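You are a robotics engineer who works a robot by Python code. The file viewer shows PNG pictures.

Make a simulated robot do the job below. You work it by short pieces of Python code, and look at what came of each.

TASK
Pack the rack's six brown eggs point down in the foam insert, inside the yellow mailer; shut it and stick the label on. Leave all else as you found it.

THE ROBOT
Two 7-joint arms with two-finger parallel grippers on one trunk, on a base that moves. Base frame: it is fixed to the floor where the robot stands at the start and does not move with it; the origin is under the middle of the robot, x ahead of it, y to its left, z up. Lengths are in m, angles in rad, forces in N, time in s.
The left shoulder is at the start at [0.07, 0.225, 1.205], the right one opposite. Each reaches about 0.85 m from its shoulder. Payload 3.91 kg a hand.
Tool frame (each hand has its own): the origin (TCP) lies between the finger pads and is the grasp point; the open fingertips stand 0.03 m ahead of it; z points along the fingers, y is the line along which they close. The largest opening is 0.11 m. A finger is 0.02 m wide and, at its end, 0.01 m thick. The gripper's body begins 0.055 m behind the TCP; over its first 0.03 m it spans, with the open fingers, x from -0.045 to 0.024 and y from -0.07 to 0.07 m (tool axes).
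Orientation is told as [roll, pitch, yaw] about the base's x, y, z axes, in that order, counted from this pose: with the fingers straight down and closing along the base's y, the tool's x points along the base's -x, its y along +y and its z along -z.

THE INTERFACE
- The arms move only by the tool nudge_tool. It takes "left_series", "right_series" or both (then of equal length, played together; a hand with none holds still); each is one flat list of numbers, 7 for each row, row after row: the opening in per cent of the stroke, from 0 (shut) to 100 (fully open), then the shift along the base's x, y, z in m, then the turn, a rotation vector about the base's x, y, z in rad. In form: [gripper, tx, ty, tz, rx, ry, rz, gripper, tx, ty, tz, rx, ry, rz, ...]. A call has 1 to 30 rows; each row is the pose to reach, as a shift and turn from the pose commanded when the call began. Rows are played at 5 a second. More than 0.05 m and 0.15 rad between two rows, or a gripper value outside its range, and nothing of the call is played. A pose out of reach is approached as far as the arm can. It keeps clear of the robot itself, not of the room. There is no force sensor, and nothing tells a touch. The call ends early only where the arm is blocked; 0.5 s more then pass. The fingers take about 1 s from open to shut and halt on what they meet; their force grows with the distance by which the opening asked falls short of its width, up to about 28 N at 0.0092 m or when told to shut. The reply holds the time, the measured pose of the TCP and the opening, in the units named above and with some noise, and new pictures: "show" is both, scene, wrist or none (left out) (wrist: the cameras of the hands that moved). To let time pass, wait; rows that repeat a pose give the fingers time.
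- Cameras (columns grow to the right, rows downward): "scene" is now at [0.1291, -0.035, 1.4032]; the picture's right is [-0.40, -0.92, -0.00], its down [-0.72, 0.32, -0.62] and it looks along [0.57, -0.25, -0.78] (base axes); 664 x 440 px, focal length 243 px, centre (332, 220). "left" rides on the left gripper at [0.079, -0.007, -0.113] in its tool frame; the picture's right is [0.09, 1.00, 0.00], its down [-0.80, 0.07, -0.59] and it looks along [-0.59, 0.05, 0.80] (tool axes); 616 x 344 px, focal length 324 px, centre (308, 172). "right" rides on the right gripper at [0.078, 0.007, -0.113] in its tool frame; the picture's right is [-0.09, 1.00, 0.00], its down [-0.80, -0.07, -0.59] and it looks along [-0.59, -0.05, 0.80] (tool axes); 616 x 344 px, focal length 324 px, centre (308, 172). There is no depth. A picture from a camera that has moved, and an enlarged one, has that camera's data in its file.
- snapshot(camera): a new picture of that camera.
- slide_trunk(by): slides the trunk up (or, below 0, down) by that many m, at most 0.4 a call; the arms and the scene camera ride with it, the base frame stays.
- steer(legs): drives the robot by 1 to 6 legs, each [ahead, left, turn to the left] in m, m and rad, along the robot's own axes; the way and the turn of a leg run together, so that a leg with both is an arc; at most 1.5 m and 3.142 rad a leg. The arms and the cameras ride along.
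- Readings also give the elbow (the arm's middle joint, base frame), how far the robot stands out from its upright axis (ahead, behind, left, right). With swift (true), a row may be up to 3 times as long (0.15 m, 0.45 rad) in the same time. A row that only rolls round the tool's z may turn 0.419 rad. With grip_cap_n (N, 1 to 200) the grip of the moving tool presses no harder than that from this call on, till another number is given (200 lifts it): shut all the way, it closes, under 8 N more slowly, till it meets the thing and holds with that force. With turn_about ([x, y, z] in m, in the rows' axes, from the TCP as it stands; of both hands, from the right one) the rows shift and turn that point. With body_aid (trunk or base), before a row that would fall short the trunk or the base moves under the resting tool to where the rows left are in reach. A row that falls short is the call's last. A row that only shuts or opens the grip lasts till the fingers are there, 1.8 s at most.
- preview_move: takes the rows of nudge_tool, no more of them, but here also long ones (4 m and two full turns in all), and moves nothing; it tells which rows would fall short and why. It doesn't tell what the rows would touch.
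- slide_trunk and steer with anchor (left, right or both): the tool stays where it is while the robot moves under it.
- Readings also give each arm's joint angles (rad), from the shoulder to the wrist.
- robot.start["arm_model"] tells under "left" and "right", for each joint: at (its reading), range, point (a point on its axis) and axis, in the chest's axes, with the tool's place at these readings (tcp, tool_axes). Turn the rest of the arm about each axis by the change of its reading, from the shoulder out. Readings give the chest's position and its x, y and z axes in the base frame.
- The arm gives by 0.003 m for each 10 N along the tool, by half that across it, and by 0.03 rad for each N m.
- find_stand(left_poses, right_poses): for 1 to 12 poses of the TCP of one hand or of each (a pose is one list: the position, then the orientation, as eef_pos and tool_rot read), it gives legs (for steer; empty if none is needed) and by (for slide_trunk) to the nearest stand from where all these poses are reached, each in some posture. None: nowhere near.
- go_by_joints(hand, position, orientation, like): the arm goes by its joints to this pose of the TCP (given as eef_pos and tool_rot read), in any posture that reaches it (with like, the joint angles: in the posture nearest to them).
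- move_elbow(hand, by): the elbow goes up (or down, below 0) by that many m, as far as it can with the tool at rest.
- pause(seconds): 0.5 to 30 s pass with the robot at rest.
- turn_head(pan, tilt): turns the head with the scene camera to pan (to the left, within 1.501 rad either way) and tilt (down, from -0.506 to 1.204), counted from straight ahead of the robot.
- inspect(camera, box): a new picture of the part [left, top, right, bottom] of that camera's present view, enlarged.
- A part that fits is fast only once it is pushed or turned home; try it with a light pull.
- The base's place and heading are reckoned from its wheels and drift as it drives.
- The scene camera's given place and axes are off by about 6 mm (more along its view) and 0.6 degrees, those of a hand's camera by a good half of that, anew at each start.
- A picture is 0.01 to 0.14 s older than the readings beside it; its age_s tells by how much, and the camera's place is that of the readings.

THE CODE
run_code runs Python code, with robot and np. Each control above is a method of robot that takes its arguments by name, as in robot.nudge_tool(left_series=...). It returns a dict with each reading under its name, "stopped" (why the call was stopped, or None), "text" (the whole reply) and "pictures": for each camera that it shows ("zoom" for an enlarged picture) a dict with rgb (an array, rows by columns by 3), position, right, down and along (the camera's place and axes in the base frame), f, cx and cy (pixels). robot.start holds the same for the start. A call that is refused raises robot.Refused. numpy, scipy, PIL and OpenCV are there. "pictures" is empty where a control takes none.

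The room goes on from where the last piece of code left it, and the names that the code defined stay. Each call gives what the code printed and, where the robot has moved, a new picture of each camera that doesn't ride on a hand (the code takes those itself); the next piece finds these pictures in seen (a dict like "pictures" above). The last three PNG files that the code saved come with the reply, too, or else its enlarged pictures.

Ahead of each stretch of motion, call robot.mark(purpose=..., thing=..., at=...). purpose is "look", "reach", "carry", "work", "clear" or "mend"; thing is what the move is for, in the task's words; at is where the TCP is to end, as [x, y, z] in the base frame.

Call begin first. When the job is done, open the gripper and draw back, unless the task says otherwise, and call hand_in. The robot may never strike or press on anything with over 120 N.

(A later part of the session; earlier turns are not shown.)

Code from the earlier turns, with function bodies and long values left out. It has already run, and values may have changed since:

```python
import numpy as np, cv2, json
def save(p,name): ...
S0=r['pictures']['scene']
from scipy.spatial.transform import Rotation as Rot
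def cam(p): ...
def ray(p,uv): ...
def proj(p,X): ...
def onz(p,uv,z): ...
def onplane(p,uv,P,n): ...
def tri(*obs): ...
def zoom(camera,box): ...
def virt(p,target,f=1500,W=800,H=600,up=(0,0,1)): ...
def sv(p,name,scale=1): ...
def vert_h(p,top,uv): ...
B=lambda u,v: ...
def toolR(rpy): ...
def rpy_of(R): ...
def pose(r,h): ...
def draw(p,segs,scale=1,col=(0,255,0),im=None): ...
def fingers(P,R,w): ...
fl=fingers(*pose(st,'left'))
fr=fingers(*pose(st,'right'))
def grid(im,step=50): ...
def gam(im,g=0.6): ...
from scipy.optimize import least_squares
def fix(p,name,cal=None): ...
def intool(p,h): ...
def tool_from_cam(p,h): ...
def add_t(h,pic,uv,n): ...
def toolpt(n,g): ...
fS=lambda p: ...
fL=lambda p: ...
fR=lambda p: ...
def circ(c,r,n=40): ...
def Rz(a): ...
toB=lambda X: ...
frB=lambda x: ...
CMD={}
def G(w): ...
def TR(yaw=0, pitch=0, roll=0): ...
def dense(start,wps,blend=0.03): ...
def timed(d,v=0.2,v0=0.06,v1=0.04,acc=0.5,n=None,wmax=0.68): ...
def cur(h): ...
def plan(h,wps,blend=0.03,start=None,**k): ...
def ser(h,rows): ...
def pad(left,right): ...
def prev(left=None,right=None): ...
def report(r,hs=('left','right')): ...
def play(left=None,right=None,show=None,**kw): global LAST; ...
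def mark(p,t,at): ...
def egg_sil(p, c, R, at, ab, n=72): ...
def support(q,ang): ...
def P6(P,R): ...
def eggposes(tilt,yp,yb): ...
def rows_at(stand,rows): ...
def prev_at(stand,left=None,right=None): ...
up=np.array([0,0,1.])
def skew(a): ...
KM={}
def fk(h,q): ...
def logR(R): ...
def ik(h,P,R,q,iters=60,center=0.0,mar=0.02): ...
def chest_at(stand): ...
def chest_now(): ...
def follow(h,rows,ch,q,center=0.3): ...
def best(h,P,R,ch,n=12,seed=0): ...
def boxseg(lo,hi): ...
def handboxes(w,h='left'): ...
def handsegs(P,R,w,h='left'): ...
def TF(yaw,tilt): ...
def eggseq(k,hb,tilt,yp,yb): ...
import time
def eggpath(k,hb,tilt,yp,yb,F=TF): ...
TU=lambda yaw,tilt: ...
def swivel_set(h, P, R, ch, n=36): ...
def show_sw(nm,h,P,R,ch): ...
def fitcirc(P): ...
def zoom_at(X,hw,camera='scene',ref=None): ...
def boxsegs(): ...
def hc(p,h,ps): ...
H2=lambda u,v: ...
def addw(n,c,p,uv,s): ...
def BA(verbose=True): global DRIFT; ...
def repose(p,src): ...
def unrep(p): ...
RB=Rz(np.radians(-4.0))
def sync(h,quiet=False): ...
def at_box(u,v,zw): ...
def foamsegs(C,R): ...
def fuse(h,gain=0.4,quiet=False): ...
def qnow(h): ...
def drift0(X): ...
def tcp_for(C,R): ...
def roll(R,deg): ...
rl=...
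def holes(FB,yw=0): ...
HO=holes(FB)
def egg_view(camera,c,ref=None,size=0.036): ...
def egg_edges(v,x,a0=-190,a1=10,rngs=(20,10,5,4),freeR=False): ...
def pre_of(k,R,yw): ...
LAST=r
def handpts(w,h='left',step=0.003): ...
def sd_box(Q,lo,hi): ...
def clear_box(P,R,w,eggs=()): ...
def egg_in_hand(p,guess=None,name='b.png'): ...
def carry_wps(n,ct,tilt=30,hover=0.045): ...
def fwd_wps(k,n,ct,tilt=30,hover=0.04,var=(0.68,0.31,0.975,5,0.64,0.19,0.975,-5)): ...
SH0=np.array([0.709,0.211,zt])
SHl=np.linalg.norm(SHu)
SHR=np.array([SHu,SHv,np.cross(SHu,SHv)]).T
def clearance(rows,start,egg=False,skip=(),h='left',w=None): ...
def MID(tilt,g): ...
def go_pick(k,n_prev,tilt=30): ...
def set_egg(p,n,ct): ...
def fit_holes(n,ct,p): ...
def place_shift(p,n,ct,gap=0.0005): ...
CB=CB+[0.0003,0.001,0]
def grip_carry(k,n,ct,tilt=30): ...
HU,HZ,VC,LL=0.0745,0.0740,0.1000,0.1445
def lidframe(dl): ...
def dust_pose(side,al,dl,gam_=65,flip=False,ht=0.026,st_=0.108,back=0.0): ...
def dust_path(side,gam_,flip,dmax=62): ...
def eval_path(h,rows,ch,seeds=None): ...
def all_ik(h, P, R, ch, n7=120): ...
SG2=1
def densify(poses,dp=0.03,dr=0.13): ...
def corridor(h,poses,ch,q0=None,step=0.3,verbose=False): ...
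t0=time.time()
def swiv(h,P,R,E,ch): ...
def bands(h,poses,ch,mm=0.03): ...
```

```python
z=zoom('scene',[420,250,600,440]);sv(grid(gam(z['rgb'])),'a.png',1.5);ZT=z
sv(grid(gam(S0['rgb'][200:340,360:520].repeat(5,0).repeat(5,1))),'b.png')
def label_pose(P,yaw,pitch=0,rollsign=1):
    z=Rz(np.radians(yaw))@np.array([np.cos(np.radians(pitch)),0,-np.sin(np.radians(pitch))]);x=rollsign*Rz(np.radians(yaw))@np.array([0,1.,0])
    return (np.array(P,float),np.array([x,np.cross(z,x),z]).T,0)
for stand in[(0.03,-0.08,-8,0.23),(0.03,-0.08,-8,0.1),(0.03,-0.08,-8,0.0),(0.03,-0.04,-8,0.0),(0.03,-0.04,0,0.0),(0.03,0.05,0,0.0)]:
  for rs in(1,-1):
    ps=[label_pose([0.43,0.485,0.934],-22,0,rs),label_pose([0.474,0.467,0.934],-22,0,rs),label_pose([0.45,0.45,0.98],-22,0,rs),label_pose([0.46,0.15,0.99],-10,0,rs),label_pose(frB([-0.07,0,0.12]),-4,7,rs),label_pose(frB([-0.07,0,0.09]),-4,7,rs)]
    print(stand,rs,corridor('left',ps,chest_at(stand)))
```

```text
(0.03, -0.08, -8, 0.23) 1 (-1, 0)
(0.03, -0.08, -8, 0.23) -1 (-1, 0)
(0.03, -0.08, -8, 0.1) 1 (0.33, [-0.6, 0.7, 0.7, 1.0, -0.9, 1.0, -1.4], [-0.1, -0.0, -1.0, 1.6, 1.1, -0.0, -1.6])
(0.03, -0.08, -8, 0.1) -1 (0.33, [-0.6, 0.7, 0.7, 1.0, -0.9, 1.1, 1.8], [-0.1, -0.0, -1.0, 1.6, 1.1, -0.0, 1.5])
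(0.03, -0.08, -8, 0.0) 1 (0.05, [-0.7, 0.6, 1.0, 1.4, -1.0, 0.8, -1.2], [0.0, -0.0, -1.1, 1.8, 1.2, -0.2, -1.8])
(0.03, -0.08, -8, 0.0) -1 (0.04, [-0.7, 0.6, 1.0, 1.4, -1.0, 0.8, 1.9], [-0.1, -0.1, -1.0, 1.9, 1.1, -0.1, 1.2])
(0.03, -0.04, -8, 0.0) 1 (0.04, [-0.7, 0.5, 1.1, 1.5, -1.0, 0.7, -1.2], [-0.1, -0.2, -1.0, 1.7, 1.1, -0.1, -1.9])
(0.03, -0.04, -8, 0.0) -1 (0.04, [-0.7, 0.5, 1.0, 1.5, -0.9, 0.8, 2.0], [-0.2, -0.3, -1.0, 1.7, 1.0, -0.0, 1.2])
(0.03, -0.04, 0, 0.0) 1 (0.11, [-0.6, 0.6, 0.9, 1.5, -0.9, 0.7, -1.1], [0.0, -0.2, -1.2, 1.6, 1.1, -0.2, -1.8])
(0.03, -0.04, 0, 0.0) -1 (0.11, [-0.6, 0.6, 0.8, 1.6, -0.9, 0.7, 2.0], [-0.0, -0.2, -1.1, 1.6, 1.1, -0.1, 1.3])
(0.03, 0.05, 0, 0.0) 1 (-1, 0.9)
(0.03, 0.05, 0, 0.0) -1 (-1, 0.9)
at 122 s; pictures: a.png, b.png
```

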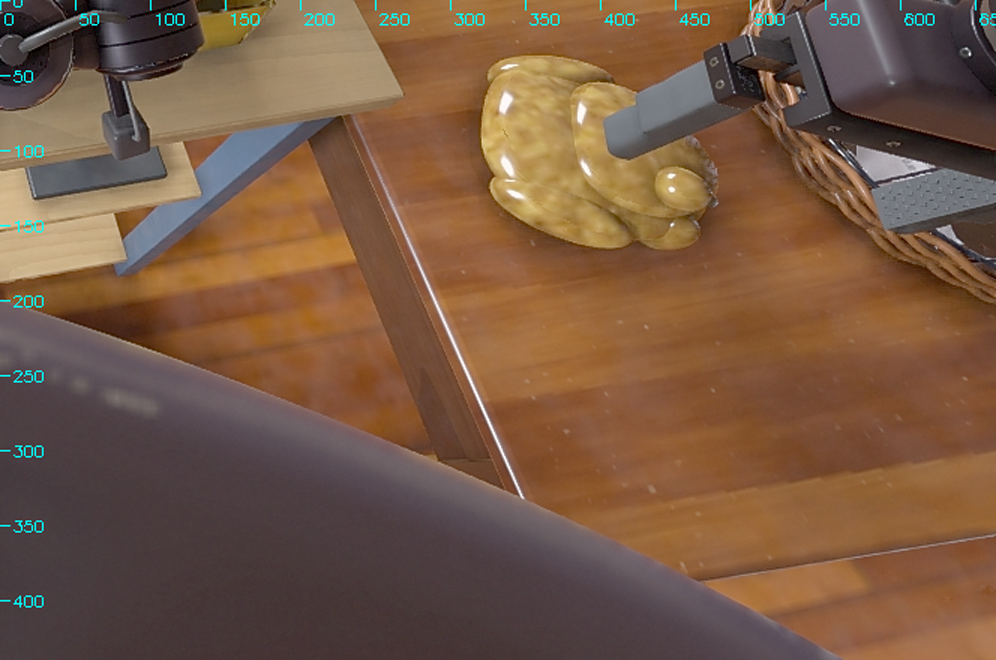

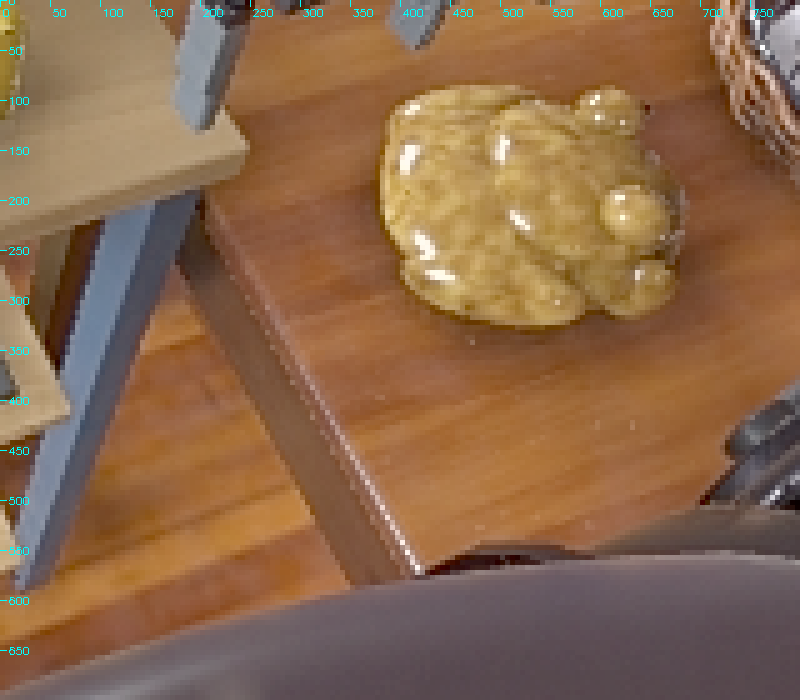

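```python
s0=fS(S0);o,d1=ray(s0,(360+215/5,200+205/5));_,d2=ray(s0,(360+420/5,200+573/5));n=np.cross(d1,d2)
for uv in((355,120),(524,497)): print('edge',onplane(fS(ZT),np.array(uv)/1.5,o,n).round(3))
print('frog eye',tri((s0,(360+635/5,200+215/5)),(fS(ZT),(680/1.5,190/1.5))))
print('back edge',[onz(fS(ZT),np.array(uv)/1.5,0.72).round(3) for uv in((705,580),(990,537))])
STC=(0.03,-0.08,-8,0.23-0.1215)
def world_after(stand,P,R):
    x,y,a,dz=stand;bx,by,ba=LAST['robot x, y, heading'];Rr=Rz(np.radians(a)-ba);return Rr@(np.array(P)-[bx,by,0])+[x,y,dz],Rr@R
sync('right')
for gm in(48,):
    Pr,Rr=world_after(STC,*cur('right')[:2]);path=dust_path(-1,gm,False,58)
    rows=[(Pr,Rr,50)]+[path[0]]+path[1:]
    print(prev_at(STC,right=rows[1:]))
    print(corridor('right',rows,chest_at((0.03,-0.08,-8,0.23)),q0=qnow('right'),verbose=True))
    Pl,Rl=world_after(STC,*cur('left')[:2]);path=dust_path(1,gm,False,58);print(toB(Pl))
    rows=[(Pl,Rl,50),(frB([-0.03,0.17,0.2]),dust_pose(1,45,0,gm)[1],50)]+path
    print(prev_at(STC,left=rows))
```

```text
edge [ 0.436 -0.467  0.66 ]
edge [ 0.129 -0.372  0.761]
frog eye (array([ 0.2888716 , -0.59800616,  0.81591579]), [0.0012, 0.0012])
back edge [array([ 0.047, -0.495,  0.72 ]), array([ 0.02 , -0.725,  0.72 ])]
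sync right [-2.  -0.3 -1.9] [ 0. -0.  0.]
right hand would fall short: row 1, 2, 3, 4, 5, 6, 7, 8, 9, 10, 11, 12, 13, 14 (row 1: joint 1, 2 at its end (1 is at the shoulder); short by 0.058 m and 0.279 rad; another posture of the arm reaches the last pose; with body_aid the robot looks for a place from which the rows are in reach)
(-1, 0.26)
[-0.08138156  0.01200321  0.17685014]
left hand would fall short: row 15, 16 (row 15: joint 3, 7 at its end (1 is at the shoulder); short by 0.012 m and 0.087 rad; another posture of the arm reaches the last pose; with body_aid the robot looks for a place from which the rows are in reach)
at 122 s; pictures: scene
```

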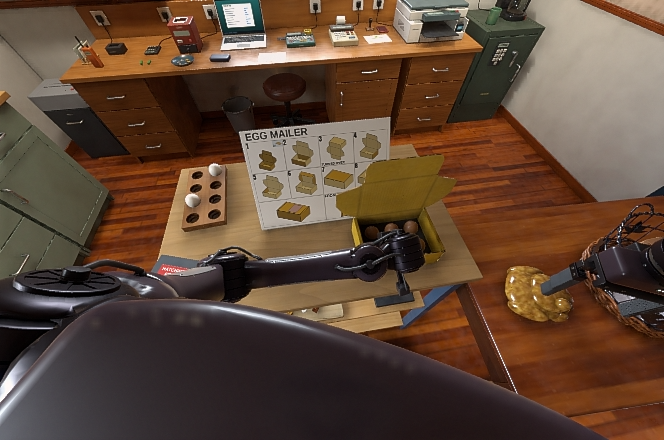

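```python
print([onz(fS(ZT),np.array(uv)/1.5,0.73).round(3) for uv in((355,120),(524,497),(705,580))])
mark('clear','brown egg',CMD['left']['P']+up*0.11)
r=robot.slide_trunk(by=0.11);LAST=r;report(r)
z=zoom('left',[100,0,520,235]);sv(gam(z['rgb']),'a.png',2)
def leg_to(x,y,a):
    bx,by,ba=LAST['robot x, y, heading'];th=np.radians(a)-ba
    al=Rz(-ba-th/2)[:2,:2]@np.array([x-bx,y-by])/np.sinc(th/2/np.pi);return [float(al[0]),float(al[1]),float(th)]
assert not r['stopped'] and r['left_eef_pos'][2]>1.03
mark('reach','yellow mailer',world_after((0.03,-0.08,-8,0),r['left_eef_pos'],np.eye(3))[0])
r=robot.steer(legs=[leg_to(0.03,-0.08,-8)]);LAST=r;print(r['text'])
```

```text
[array([ 0.421, -0.423,  0.73 ]), array([ 0.124, -0.39 ,  0.73 ]), array([ 0.05 , -0.488,  0.73 ])]
left pos [ 0.527  -0.1097  1.0384] err mm [  0.2   0.9 109.5] rot err [ 0.002  0.001 -0.001] w 0.0481 q [ 0.5   0.22 -1.19  1.7   0.12 -1.7   1.47] elb [0.47 0.26 1.18]
right pos [ 0.2725 -0.3643  1.2398] err mm [  0.3  -0.4 110.2] rot err [ 0.     0.001 -0.   ] w 0.1101 q [-0.2   1.93  0.27  2.18 -1.41  0.32  2.3 ] elb [-0.02 -0.36  1.54]
t 123.7 stopped None
t: 125.9
left_eef_pos: [0.4763, -0.1577, 1.0386]
left_tool_rot: [-0.001, -0.523, 0.317]
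left_gripper_width: 0.0481
left_joint angles: [0.497, 0.225, -1.19, 1.698, 0.12, -1.702, 1.466]
left_elbow: [0.2806, 0.1585, 1.18]
right_eef_pos: [0.3366, -0.4892, 1.243]
right_tool_rot: [-0.002, 0.0, -0.137]
right_gripper_width: 0.1101
right_joint angles: [-0.199, 1.929, 0.278, 2.187, -1.414, 0.321, 2.297]
right_elbow: [0.0679, -0.5989, 1.5423]
trunk travel left (down, up): [-0.931, 0.009]
robot x, y, heading: [0.0265, -0.085, -0.14]
stands out: [0.491, 0.265, 0.341, 0.582]
chest position: [0.0317, -0.0839, 1.4358]
chest axes: [[0.9906, -0.1369, -0.003], [0.1369, 0.9906, -0.0007], [0.0031, 0.0003, 1.0]]
head pan, tilt: [0.3, 0.97]
at 126 s; pictures: scene, a.png
```

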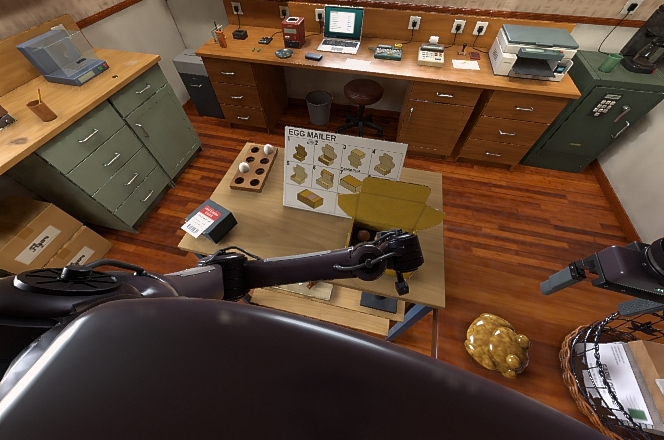

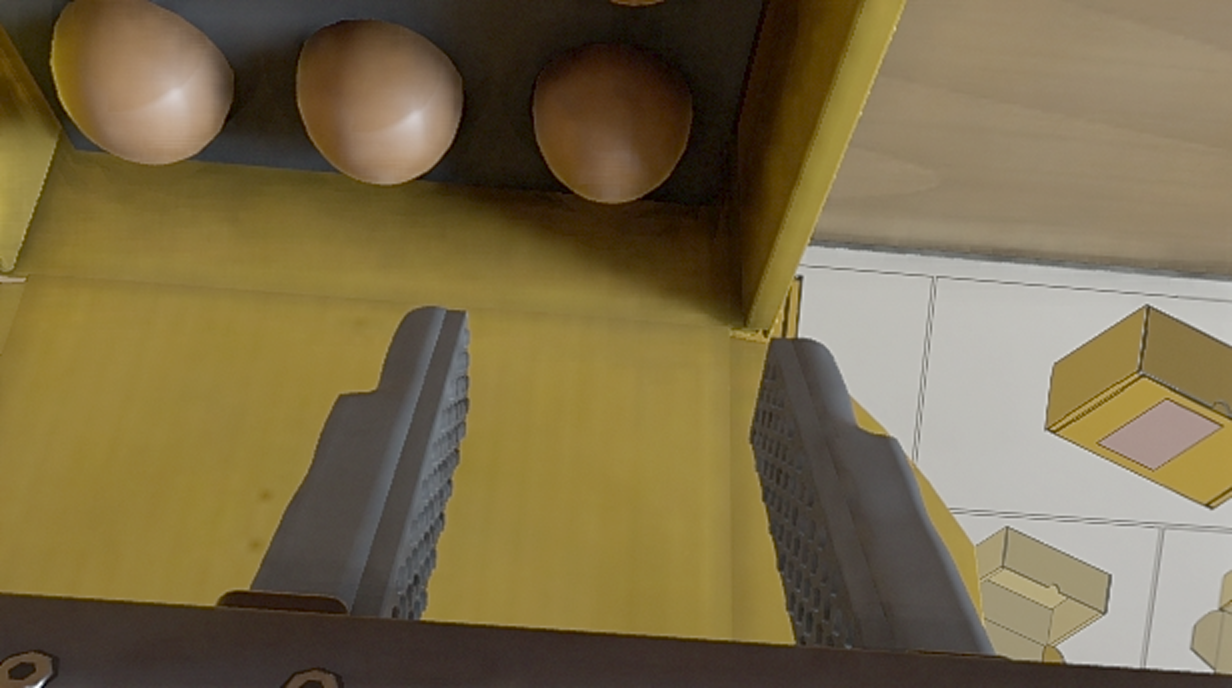

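```python
sync('left');sync('right');CMD['left']['g']=G(0.048)
def dust_outline(side,al,dl):
    es,en=lidframe(dl);a=np.radians(al);er=np.cos(a)*np.array([0,side,0.])+np.sin(a)*en;O=np.array([HU,side*VC,HZ])
    return frB([O+s*es+h*er for s,h in((0.002,0),(0.002,0.01),(0.013,0.027),(0.033,0.047),(0.061,0.0655),(0.115,0.0655),(0.137,0),(0.002,0))])
def front_outline(be,dl):
    es,en=lidframe(dl);b=np.radians(be);ef=np.cos(b)*es+np.sin(b)*en;O=np.array([HU,0,HZ])+LL*es
    return frB([O+r*ef+[0,v,0] for r,v in((0,.0965),(.047,.0965),(.061,.091),(.067,.0765),(.067,-.0765),(.061,-.091),(.047,-.0965),(0,-.0965),(0,.0965))])
def lid_outline(dl):
    es,en=lidframe(dl);O=np.array([HU,0,HZ]);return frB([O+s*es+[0,v,0] for s,v in((0,VC),(LL,VC),(LL,-VC),(0,-VC),(0,VC))])
def model(aL=0,aR=0,be=0,dl=0): return boxsegs()+[dust_outline(1,aL,dl),dust_outline(-1,aR,dl),front_outline(be,dl),lid_outline(dl)]
S3=robot.snapshot(camera='scene')['pictures']['scene']
ZC=zoom_at(frB([0.04,0,0.16]),72);sv(draw(fS(ZC),model(),scale=2,im=cv2.resize(gam(ZC['rgb'],0.8),None,fx=2,fy=2)),'a.png')
LC=robot.snapshot(camera='left')['pictures']['left'];ZLC=zoom('left',[60,0,480,235]);sv(draw(fL(ZLC),model()+[circ(c,0.0222) for c in HO.values()],scale=2,im=cv2.resize(gam(ZLC['rgb'],0.8),None,fx=2,fy=2)),'b.png')
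ZLB=zoom_at([0.54,0.445,0.92],42);sv(ZLB,'c.png',2)
```

```text
sync left [-50.2 -48.1 110.3] [-0.001  0.001  0.39 ]
sync right [  65.2 -126.2  112. ] [-0.004  0.001  0.39 ]
at 126 s; pictures: a.png, b.png, c.png
```

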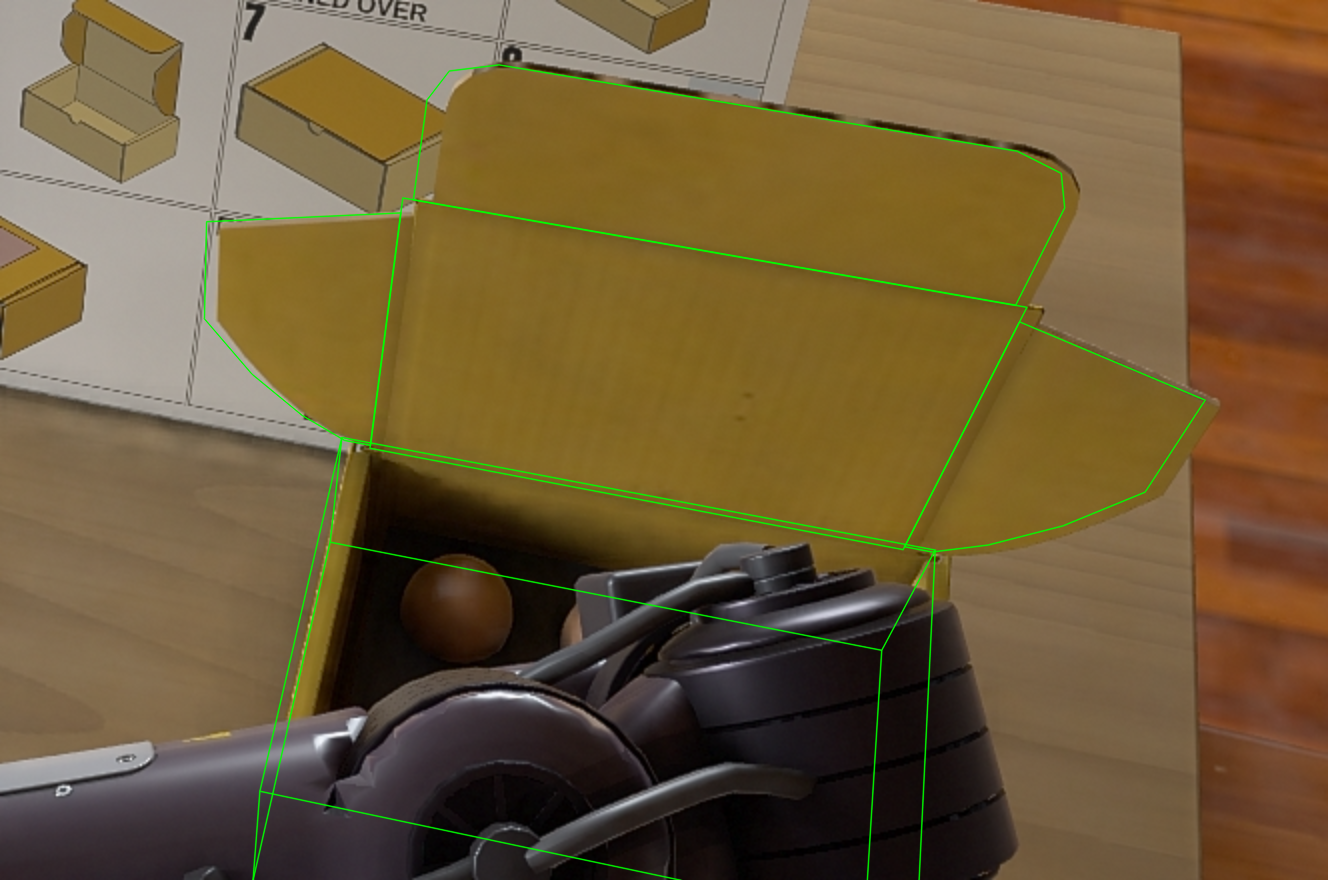

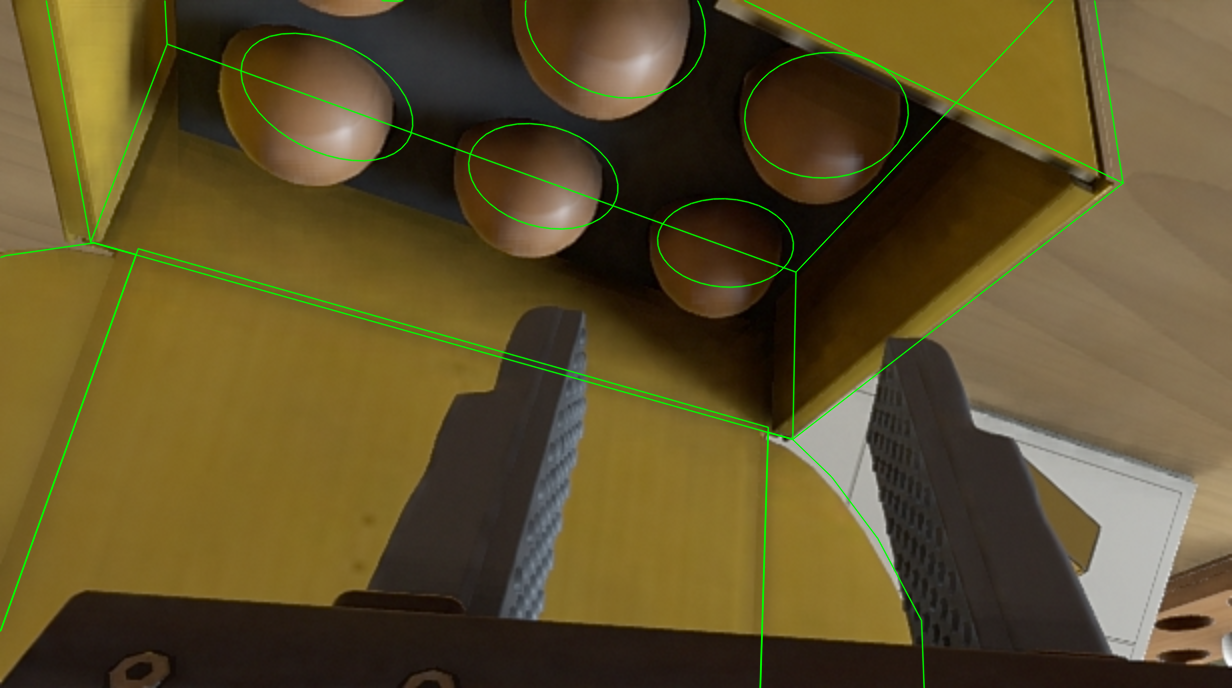

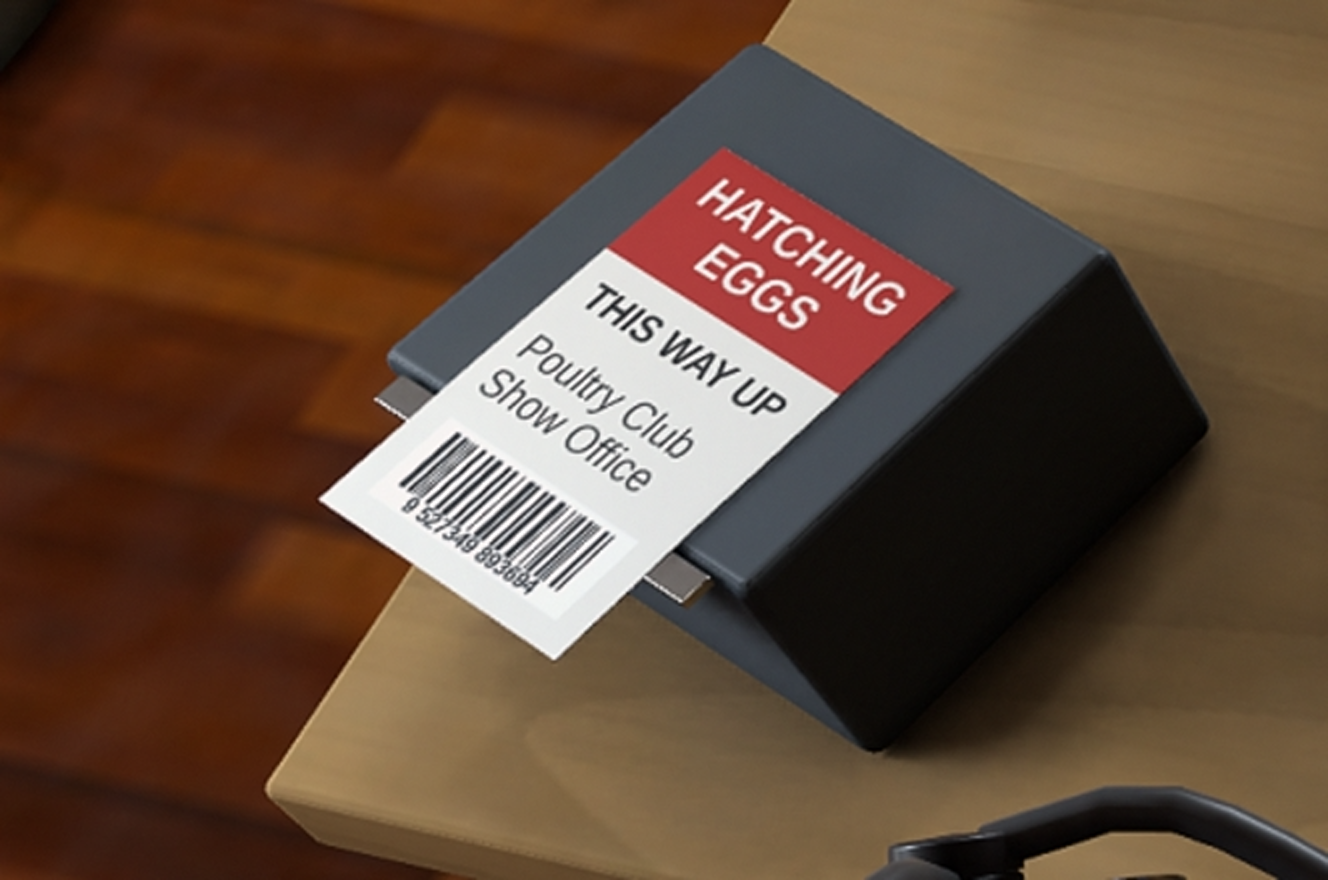

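```python
def fit_box(obs,setit=True):
    global CB,RB
    def f(x):
        R=Rz(x[2])@RB;c=CB+[x[0],x[1],0];return np.concatenate([(proj(p,c+R@np.array(X))-uv)/p['f']*np.linalg.norm(c-p['position'])/0.001 for p,uv,X in obs]+[[x[2]/0.02]])
    s=least_squares(f,np.zeros(3),x_scale=.001,loss='soft_l1');print('box shift',s.x.round(4),'res mm',f(s.x).round(1))
    if setit:CB=CB+[s.x[0],s.x[1],0];RB=Rz(s.x[2])@RB
zc=fS(ZC);zl_=fL(ZLC)
m1=(0.073,-0.0235,0.1496);m2=(0.073,-0.0232,0.1362)
obs=[(zc,H2(748,396),m1),(zc,H2(741,417),m2),(zc,H2(415,201),(0.0735,0.1,0.2185)),(zc,H2(1044,309),(0.0735,-0.1,0.2185)),(zc,H2(221,229),(0.073,0.1655,0.189)),(zc,H2(1219,405),(0.073,-0.1655,0.189)),
(zl_,H2(368,520),m1[:2]+(m2[2],)),(zl_,H2(357,567),m1),(zl_,H2(1113,183),(-0.0763,0.1113,0.075)),(zl_,H2(760,432),(0.073,0.1,0.076)),(zl_,H2(113,258),(0.073,-0.1,0.076))]
HOb={k:toB(v) for k,v in HO.items()}
fit_box(obs);HO={k:frB(v) for k,v in HOb.items()};print(CB,np.degrees(np.arctan2(RB[1,0],RB[0,0])))
GM=50
ch=chest_now()
Ps,Rs=dust_pose(-1,0,0,GM,back=0.10)
Q,m,E=all_ik('right',Ps,Rs,ch,n7=300);s=swiv('right',Ps,Rs,E,ch)
for sw in(85,100,115):
    k=np.argmin(np.abs(s-sw)+100*(Q[:,1]>1.57));qt=Q[k];print(sw,qt.round(2),m[k].round(2))
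    print([toB(ch[0]+ch[1]@fk('right',qnow('right')+(qt-qnow('right'))*t)[0]).round(2).tolist() for t in np.linspace(0,1,9)])
# tool paths for the right arm
P0,R0_,_=cur('right')
for Pm,Rm in((P0+[0.02,0.03,-0.14],TR(30,-45)),(P0+[0.05,0.0,-0.14],TR(60,-45)),(P0+[0.1,0.0,-0.12],TR(0,-50)),(P0+[0.05,0.0,-0.2],TR(30,-60)),(P0+[0.08,0.05,-0.2],TR(80,-50))):
    rows=[(Pm,Rm,40),(Ps,Rs,30)];print(corridor('right',[cur('right')]+rows,ch,q0=qnow('right')),robot.preview_move(right_series=ser('right',rows))['text'][:150])
```

```text
box shift [ 0.0006 -0.0041 -0.0004] res mm [ 0.7 -0.5 -0.1  0.   0.1 -0.2 -1.5  0.5 -1.2 -1.5 -0.2 -0.3 -0.5 -3.4
  0.  -4.2 -1.8 -1.2 -0.3 -1.   1.9 -3.1 -0. ]
[ 0.55845256 -0.17894895  0.8605    ] -4.025583981334354
85 [ 1.58  0.53 -2.    0.74 -1.06  0.99  0.33] 0.41
[[-0.2, -0.32, 0.38], [-0.19, -0.34, 0.36], [-0.17, -0.34, 0.33], [-0.14, -0.32, 0.29], [-0.11, -0.28, 0.26], [-0.07, -0.24, 0.23], [-0.03, -0.21, 0.23], [0.02, -0.2, 0.24], [0.08, -0.21, 0.29]]
100 [ 1.58  0.53 -2.    0.74 -1.06  0.99  0.33] 0.41
[[-0.2, -0.32, 0.38], [-0.19, -0.34, 0.36], [-0.17, -0.34, 0.33], [-0.14, -0.32, 0.29], [-0.11, -0.28, 0.26], [-0.07, -0.24, 0.23], [-0.03, -0.21, 0.23], [0.02, -0.2, 0.24], [0.08, -0.21, 0.29]]
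115 [ 1.58  0.53 -2.    0.74 -1.06  0.99  0.33] 0.41
[[-0.2, -0.32, 0.38], [-0.19, -0.34, 0.36], [-0.17, -0.34, 0.33], [-0.14, -0.32, 0.29], [-0.11, -0.28, 0.26], [-0.07, -0.24, 0.23], [-0.03, -0.21, 0.23], [0.02, -0.2, 0.24], [0.08, -0.21, 0.29]]
(-1, 0.89) every row is in reach
(0.29, [-0.1, 2.2, 0.1, 2.2, -1.1, 0.4, 2.3], [1.6, 0.5, -2.0, 0.8, -1.0, 1.0, 0.4]) every row is in reach
(0.22, [-0.1, 2.2, 0.1, 2.2, -1.1, 0.4, 2.3], [1.6, 0.5, -2.0, 0.7, -1.1, 1.0, 0.3]) every row is in reach
(-1, 0.8) every row is in reach
(0.3, [-0.1, 2.2, 0.1, 2.2, -1.1, 0.4, 2.3], [1.6, 0.5, -2.0, 0.7, -1.1, 1.0, 0.3]) every row is in reach
at 126 s; pictures: scene
```

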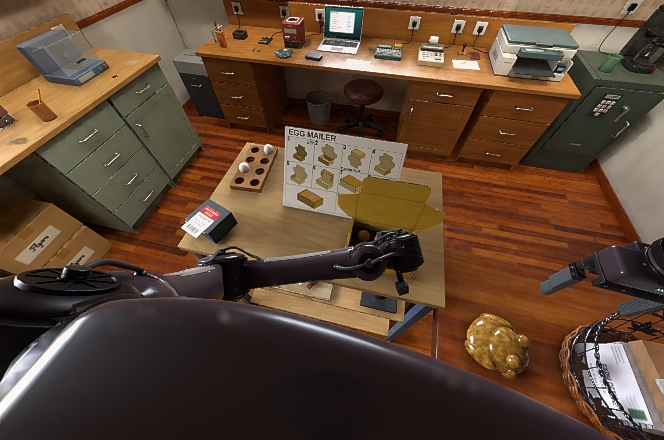

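```python
from matplotlib.path import Path as MPath
def poly_dist(Q,poly):
    poly=np.asarray(poly);c=poly.mean(0);U,S_,Vt=np.linalg.svd(poly-c);q=(Q-c)@Vt.T;p2=((poly-c)@Vt.T)[:,:2]
    ins=MPath(p2).contains_points(q[:,:2]);d2=np.full(len(Q),9.)
    for a,b in zip(p2[:-1],p2[1:]):
        e=b-a
        if e@e<1e-12:continue
        t=np.clip((q[:,:2]-a)@e/(e@e),0,1);d2=np.minimum(d2,np.linalg.norm(q[:,:2]-a-t[:,None]*e,axis=1))
    d2[ins]=0;return np.hypot(d2,q[:,2])-0.0015
BODY=([-.0763,-.1113,0],[.0763,.1113,.075]);TABLE=([-.137,-.228,-.03],[.56,.72,0])
def clr(h,rows,state,start=None,lim=0.012,sub=2):
    out={};pr=cur(h) if start is None else start
    for i,row in enumerate(rows):
        stt=state[i] if isinstance(state,list) else state
        for f in np.linspace(0,1,sub+1)[1:]:
            P=pr[0]*(1-f)+row[0]*f;R=(Rot.from_rotvec(f*logR(row[1]@pr[1].T)).as_matrix()@pr[1]);Q=P+handpts(max(pr[2]*(1-f)+row[2]*f,0)*0.0011,h,0.004)@R.T;Qb=toB(Q)
            aL,aR,be,dl=stt
            c=dict(body=sd_box(Qb,*BODY).min(),table=sd_box(Qb,*TABLE).min(),sheet=sd_box((Q-SH0)@SHR,[0,-0.435,-0.004],[SHl,0,0.004]).min(),dL=poly_dist(Q,dust_outline(1,aL,dl)).min(),dR=poly_dist(Q,dust_outline(-1,aR,dl)).min(),front=poly_dist(Q,front_outline(be,dl)).min(),lid=poly_dist(Q,lid_outline(dl)).min())
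            for k,v in c.items():
                if v<out.get(k,(9,))[0]:out[k]=(v,i)
        pr=row
    print('clear',h,{k:(round(float(v[0])*1000,1),v[1]) for k,v in out.items() if v[0]<lim});return min(v[0] for v in out.values())
GM=55
PL,RL=dust_pose(1,0,0,GM,back=0.035);PR,RR=dust_pose(-1,0,0,GM,back=0.035)
P0=CMD['right']['P']
wr=[(P0+[0.09,0.04,-0.13],TR(55,-42),60),(dust_pose(-1,0,0,GM,back=0.085)[0]+RB@[-0.015,0,-0.012],RR,G(0.035)),(PR,RR,G(0.03))]
wl=[(frB([-0.03,0.13,0.235]),dust_pose(1,55,0,GM)[1],G(0.04)),(dust_pose(1,0,0,GM,back=0.07)[0]+RB@[-0.012,0,0],RL,G(0.032)),(PL,RL,G(0.03))]
rr=plan('right',wr,blend=[0.1,0.03]);rl=plan('left',wl,blend=[0.08,0.03]);n=max(len(rr),len(rl));print(len(rr),len(rl))
rr=plan('right',wr,blend=[0.1,0.03],n=n);rl=plan('left',wl,blend=[0.08,0.03],n=n)
clr('left',rl,(0,0,0,0));clr('right',rr,(0,0,0,0));prev(rl,rr)
fl=[dust_pose(1,a,0,GM)+(5,) for a in(0,30,60,91)];fr=[dust_pose(-1,a,0,GM)+(5,) for a in(0,30,60,91)]
print(robot.preview_move(left_series=ser('left',rl[::2]+fl),right_series=ser('right',rr[::2]+fr))['text'])
```

```text
Traceback (most recent call last):
  File "code71", line 2, in <module>
    from matplotlib.path import Path as MPath
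ModuleNotFoundError: No module named 'matplotlib'
at 126 s; pictures: none, as the robot has not moved
```

```python
def poly_dist(Q,poly):
    poly=np.asarray(poly);c=poly.mean(0);U,S_,Vt=np.linalg.svd(poly-c);q=(Q-c)@Vt.T;p2=((poly-c)@Vt.T)[:,:2]
    ins=np.zeros(len(Q),bool);d2=np.full(len(Q),9.)
    for a,b in zip(p2[:-1],p2[1:]):
        e=b-a
        if e@e<1e-12:continue
        t=np.clip((q[:,:2]-a)@e/(e@e),0,1);d2=np.minimum(d2,np.linalg.norm(q[:,:2]-a-t[:,None]*e,axis=1))
        if abs(e[1])>1e-12: ins^=((a[1]>q[:,1])!=(b[1]>q[:,1]))&(q[:,0]<a[0]+(q[:,1]-a[1])*e[0]/e[1])
    d2[ins]=0;return np.hypot(d2,q[:,2])-0.0015
BODY=([-.0763,-.1113,0],[.0763,.1113,.075]);TABLE=([-.137,-.228,-.03],[.56,.72,0])
def clr(h,rows,state,start=None,lim=0.012,sub=2):
    out={};pr=cur(h) if start is None else start
    for i,row in enumerate(rows):
        stt=state[i] if isinstance(state,list) else state
        for f in np.linspace(0,1,sub+1)[1:]:
            P=pr[0]*(1-f)+row[0]*f;R=(Rot.from_rotvec(f*logR(row[1]@pr[1].T)).as_matrix()@pr[1]);Q=P+handpts(max(pr[2]*(1-f)+row[2]*f,0)*0.0011,h,0.004)@R.T;Qb=toB(Q)
            aL,aR,be,dl=stt
            c=dict(body=sd_box(Qb,*BODY).min(),table=sd_box(Qb,*TABLE).min(),sheet=sd_box((Q-SH0)@SHR,[0,-0.435,-0.004],[SHl,0,0.004]).min(),dL=poly_dist(Q,dust_outline(1,aL,dl)).min(),dR=poly_dist(Q,dust_outline(-1,aR,dl)).min(),front=poly_dist(Q,front_outline(be,dl)).min(),lid=poly_dist(Q,lid_outline(dl)).min())
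            for k,v in c.items():
                if v<out.get(k,(9,))[0]:out[k]=(v,i)
        pr=row
    print('clear',h,{k:(round(float(v[0])*1000,1),v[1]) for k,v in out.items() if v[0]<lim});return min(v[0] for v in out.values())
GM=55
PL,RL=dust_pose(1,0,0,GM,back=0.035);PR,RR=dust_pose(-1,0,0,GM,back=0.035)
P0=CMD['right']['P']
wr=[(P0+[0.09,0.04,-0.13],TR(55,-42),60),(dust_pose(-1,0,0,GM,back=0.085)[0]+RB@[-0.015,0,-0.012],RR,G(0.035)),(PR,RR,G(0.03))]
wl=[(frB([-0.03,0.13,0.235]),dust_pose(1,55,0,GM)[1],G(0.04)),(dust_pose(1,0,0,GM,back=0.07)[0]+RB@[-0.012,0,0],RL,G(0.032)),(PL,RL,G(0.03))]
rr=plan('right',wr,blend=[0.1,0.03]);rl=plan('left',wl,blend=[0.08,0.03]);n=max(len(rr),len(rl));print(len(rr),len(rl))
rr=plan('right',wr,blend=[0.1,0.03],n=n);rl=plan('left',wl,blend=[0.08,0.03],n=n)
clr('left',rl,(0,0,0,0),lim=0.02);clr('right',rr,(0,0,0,0),lim=0.02);prev(rl,rr)
fl=[dust_pose(1,a,0,GM)+(5,) for a in(0,30,60,91)];fr=[dust_pose(-1,a,0,GM)+(5,) for a in(0,30,60,91)]
print(robot.preview_move(left_series=ser('left',rl[::2]+fl),right_series=ser('right',rr[::2]+fr))['text'])
sts=[(a,a,0,0) for a in(0,20,40,60,80,92)]+[(92,92,0,d) for d in(20,40,50,55,60)]
rows=[dust_pose(1,s[0],s[3],GM)+(G(0.003),) for s in sts];clr('left',rows,sts,start=rows[0],sub=1,lim=0.03)
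```

```text
17 17
clear left {'dL': (17.4, 16)}
clear right {'dR': (17.4, 16)}
PREVIEW every row is in reach
every row is in reach
clear left {'body': (15.6, 10), 'table': (18.4, 10), 'dL': (-0.0, 1), 'lid': (15.9, 8)}
at 126 s; pictures: scene
```

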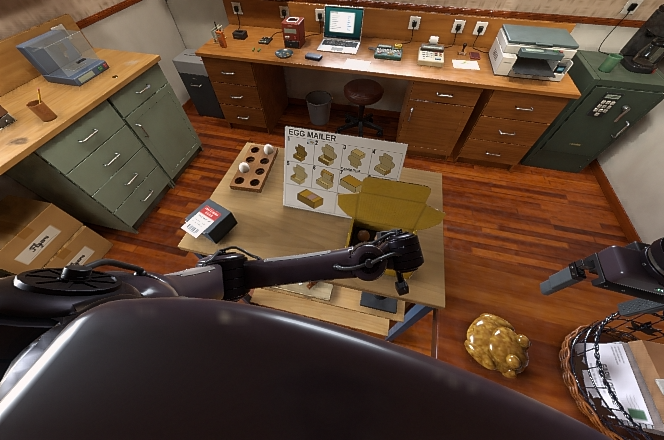

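```python
mark('reach','yellow mailer side flaps',PL)
r=play(rl,rr)
pl=fuse('left',0.6);pr=fuse('right',0.6)
ZDL=zoom('left',[160,0,460,200]);ZDR=zoom('right',[160,0,460,200])
sv(draw(fL(ZDL),model(),scale=2,im=cv2.resize(gam(ZDL['rgb'],0.8),None,fx=2,fy=2)),'a.png')
sv(draw(fR(ZDR),model(),scale=2,im=cv2.resize(gam(ZDR['rgb'],0.8),None,fx=2,fy=2)),'b.png')
ZC=zoom_at(frB([0.03,0,0.13]),76);sv(draw(fS(ZC),model(),scale=2,im=cv2.resize(gam(ZC['rgb'],0.7),None,fx=2,fy=2)),'c.png')
```

```text
left pos [ 0.6434 -0.0214  1.0954] err mm [-0.8 -0.1 -0.3] rot err [-0.003  0.002 -0.003] w 0.0324 q [ 1.13  0.58 -1.11  1.03 -1.31  0.15  0.39] elb [0.38 0.24 1.33]
right pos [ 0.6238 -0.3503  1.0961] err mm [ 2.5 -3.2  0.4] rot err [0.004 0.005 0.001] w 0.0299 q [ 1.38  0.44 -1.6   0.66 -1.27  0.58  0.18] elb [ 0.32 -0.47  1.38]
t 132.0 stopped None
fuse left cam [-2.5 -1.4 -0.7] read [-0.8 -0.1 -0.3] [-0.003  0.001 -0.002]
fuse right cam [ 3.6 -3.9 -2.3] read [ 2.5 -3.2  0.4] [0.003 0.006 0.002]
at 132 s; pictures: scene, a.png, b.png, c.png
```

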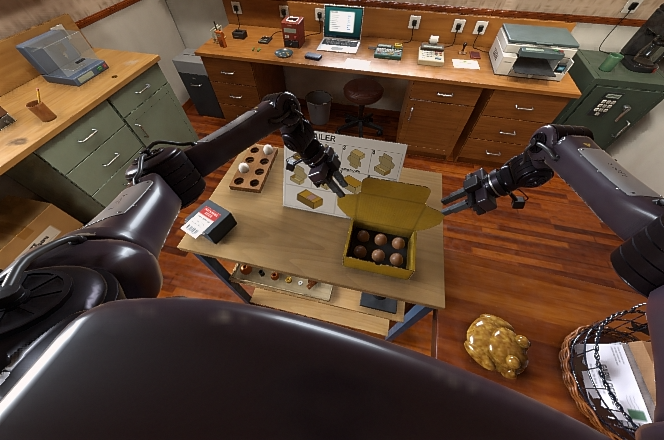

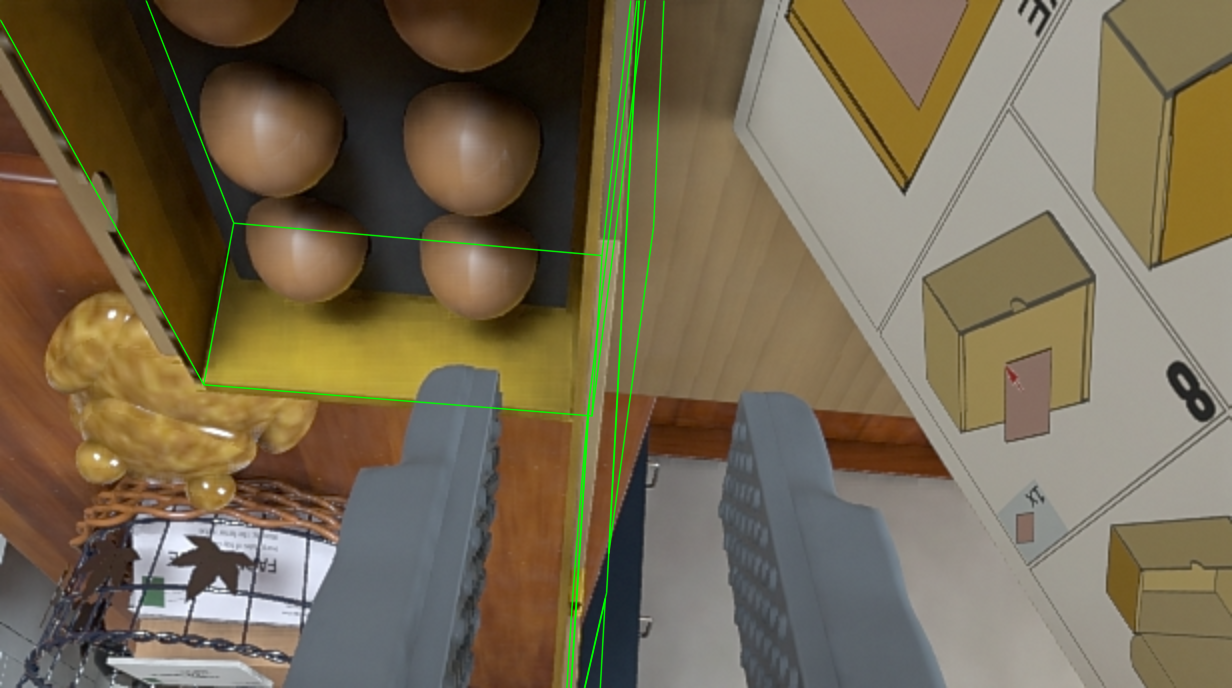

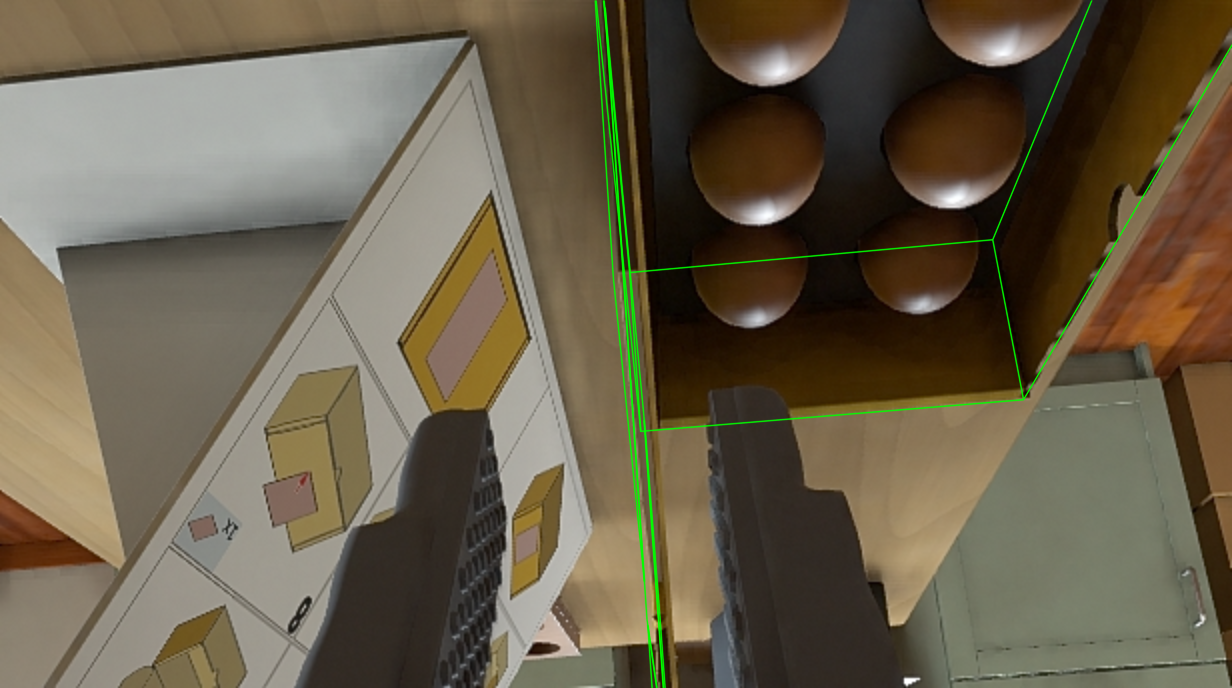

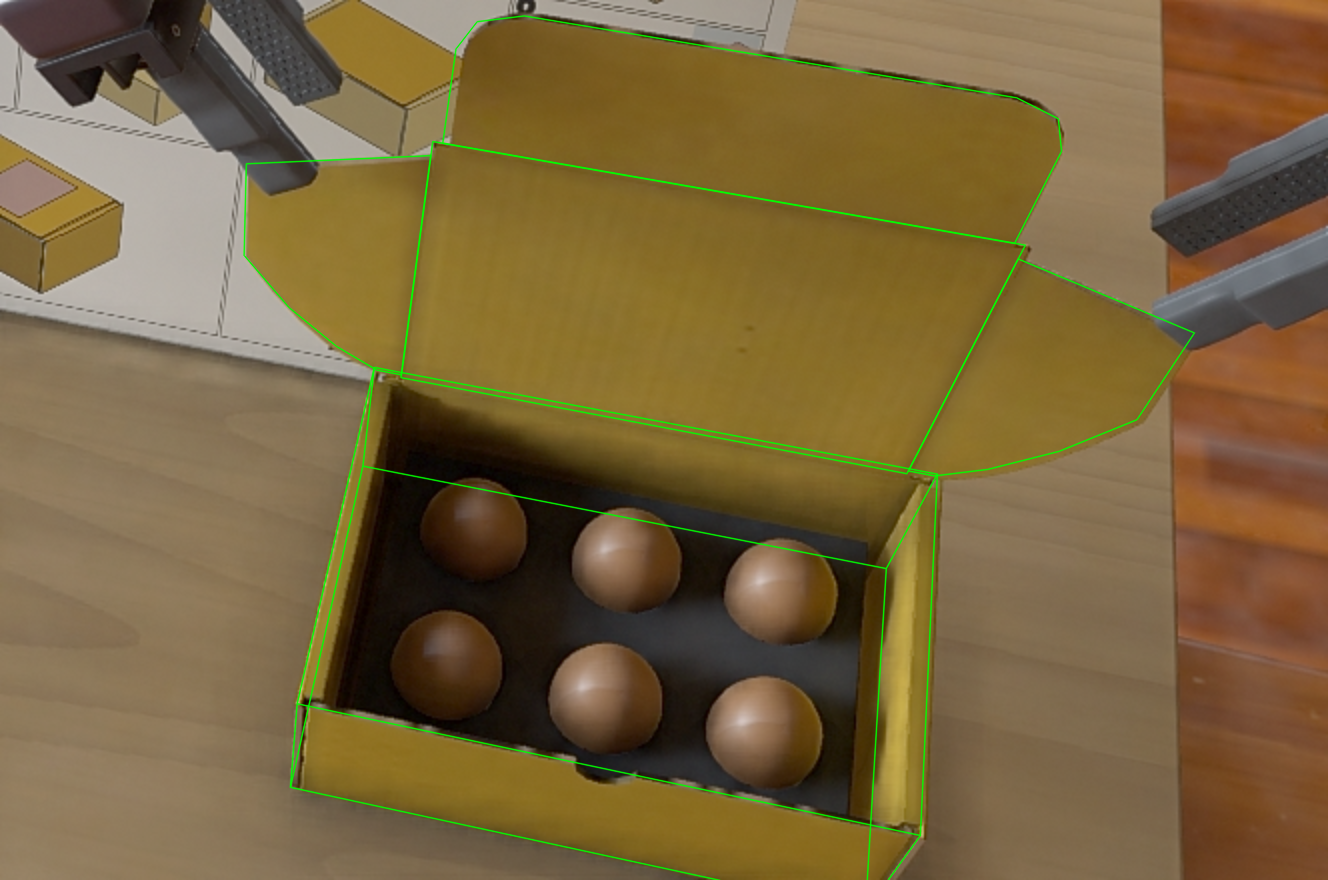

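```python
for h,zz,uv in(('left',fL(ZDL),(610,241)),('right',fR(ZDR),(632,262))):
    sd=1 if h=='left' else -1;print(toB(onplane(zz,H2(*uv),frB([0,sd*0.1655,0]),RB[:,1])).round(4))
sync('left');sync('right');HU=0.0738
al0=3
rl=plan('left',[dust_pose(1,al0,0,GM)+(G(0.016),)],v=0.08,n=4);rr=plan('right',[dust_pose(-1,al0,0,GM)+(G(0.016),)],v=0.08,n=4)
mark('reach','yellow mailer side flaps',rl[-1][0])
play(rl,rr,grip_cap_n=6)
r=play([rl[-1][:2]+(0,)],[rr[-1][:2]+(0,)],grip_cap_n=6)
def look(state,hw=76,c=(0.03,0,0.13),name='c.png',g=0.7):
    z=zoom_at(frB(c),hw);sv(draw(fS(z),model(*state) if state is not None else [],scale=2,im=cv2.resize(gam(z['rgb'],g),None,fx=2,fy=2)),name);return fS(z)
def wrist(h,state,name,box=(100,0,516,240),g=0.8):
    z=zoom(h,box);z=fix(z,h);sv(draw(z,model(*state) if state is not None else [],scale=2,im=cv2.resize(gam(z['rgb'],g),None,fx=2,fy=2)),name);return z
fuse('left',0.3);fuse('right',0.3)
look((3,3,0,0))
```

```text
[0.0689 0.1655 0.1918]
[ 0.0718 -0.1655  0.1867]
sync left [-1.4 -0.9 -0.4] [-0.001 -0.001  0.   ]
sync right [ 1.7 -1.7 -1.6] [0.    0.002 0.001]
left pos [ 0.6421 -0.042   1.066 ] err mm [ 2.2 -0.8 -1.1] rot err [-0.002  0.002 -0.006] w 0.0175 q [ 1.07  0.55 -1.11  1.02 -1.22  0.1   0.43] elb [0.38 0.23 1.32]
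right pos [ 0.6168 -0.3256  1.0686] err mm [-3.   1.2  1.5] rot err [-0.004 -0.004 -0.003] w 0.0176 q [ 1.28  0.5  -1.48  0.83 -1.18  0.43  0.31] elb [ 0.31 -0.48  1.36]
t 133.7 stopped None
left pos [ 0.6419 -0.0415  1.0662] err mm [ 2.  -0.3 -0.9] rot err [ 0.003  0.002 -0.005] w 0.0025 q [ 1.07  0.55 -1.11  1.02 -1.23  0.1   0.43] elb [0.38 0.24 1.32]
right pos [ 0.6134 -0.3244  1.069 ] err mm [-6.4  2.4  1.9] rot err [-0.005 -0.005 -0.001] w 0.0023 q [ 1.28  0.52 -1.47  0.87 -1.18  0.41  0.32] elb [ 0.3  -0.48  1.36]
t 137.1 stopped None
fuse left cam [ 1.1 -1.1 -1.2] read [ 2.  -0.3 -0.9] [ 0.002  0.002 -0.004]
fuse right cam [-6.5  1.   0.3] read [-6.4  2.4  1.9] [-0.004 -0.006 -0.001]
at 137 s; pictures: scene, c.png
```

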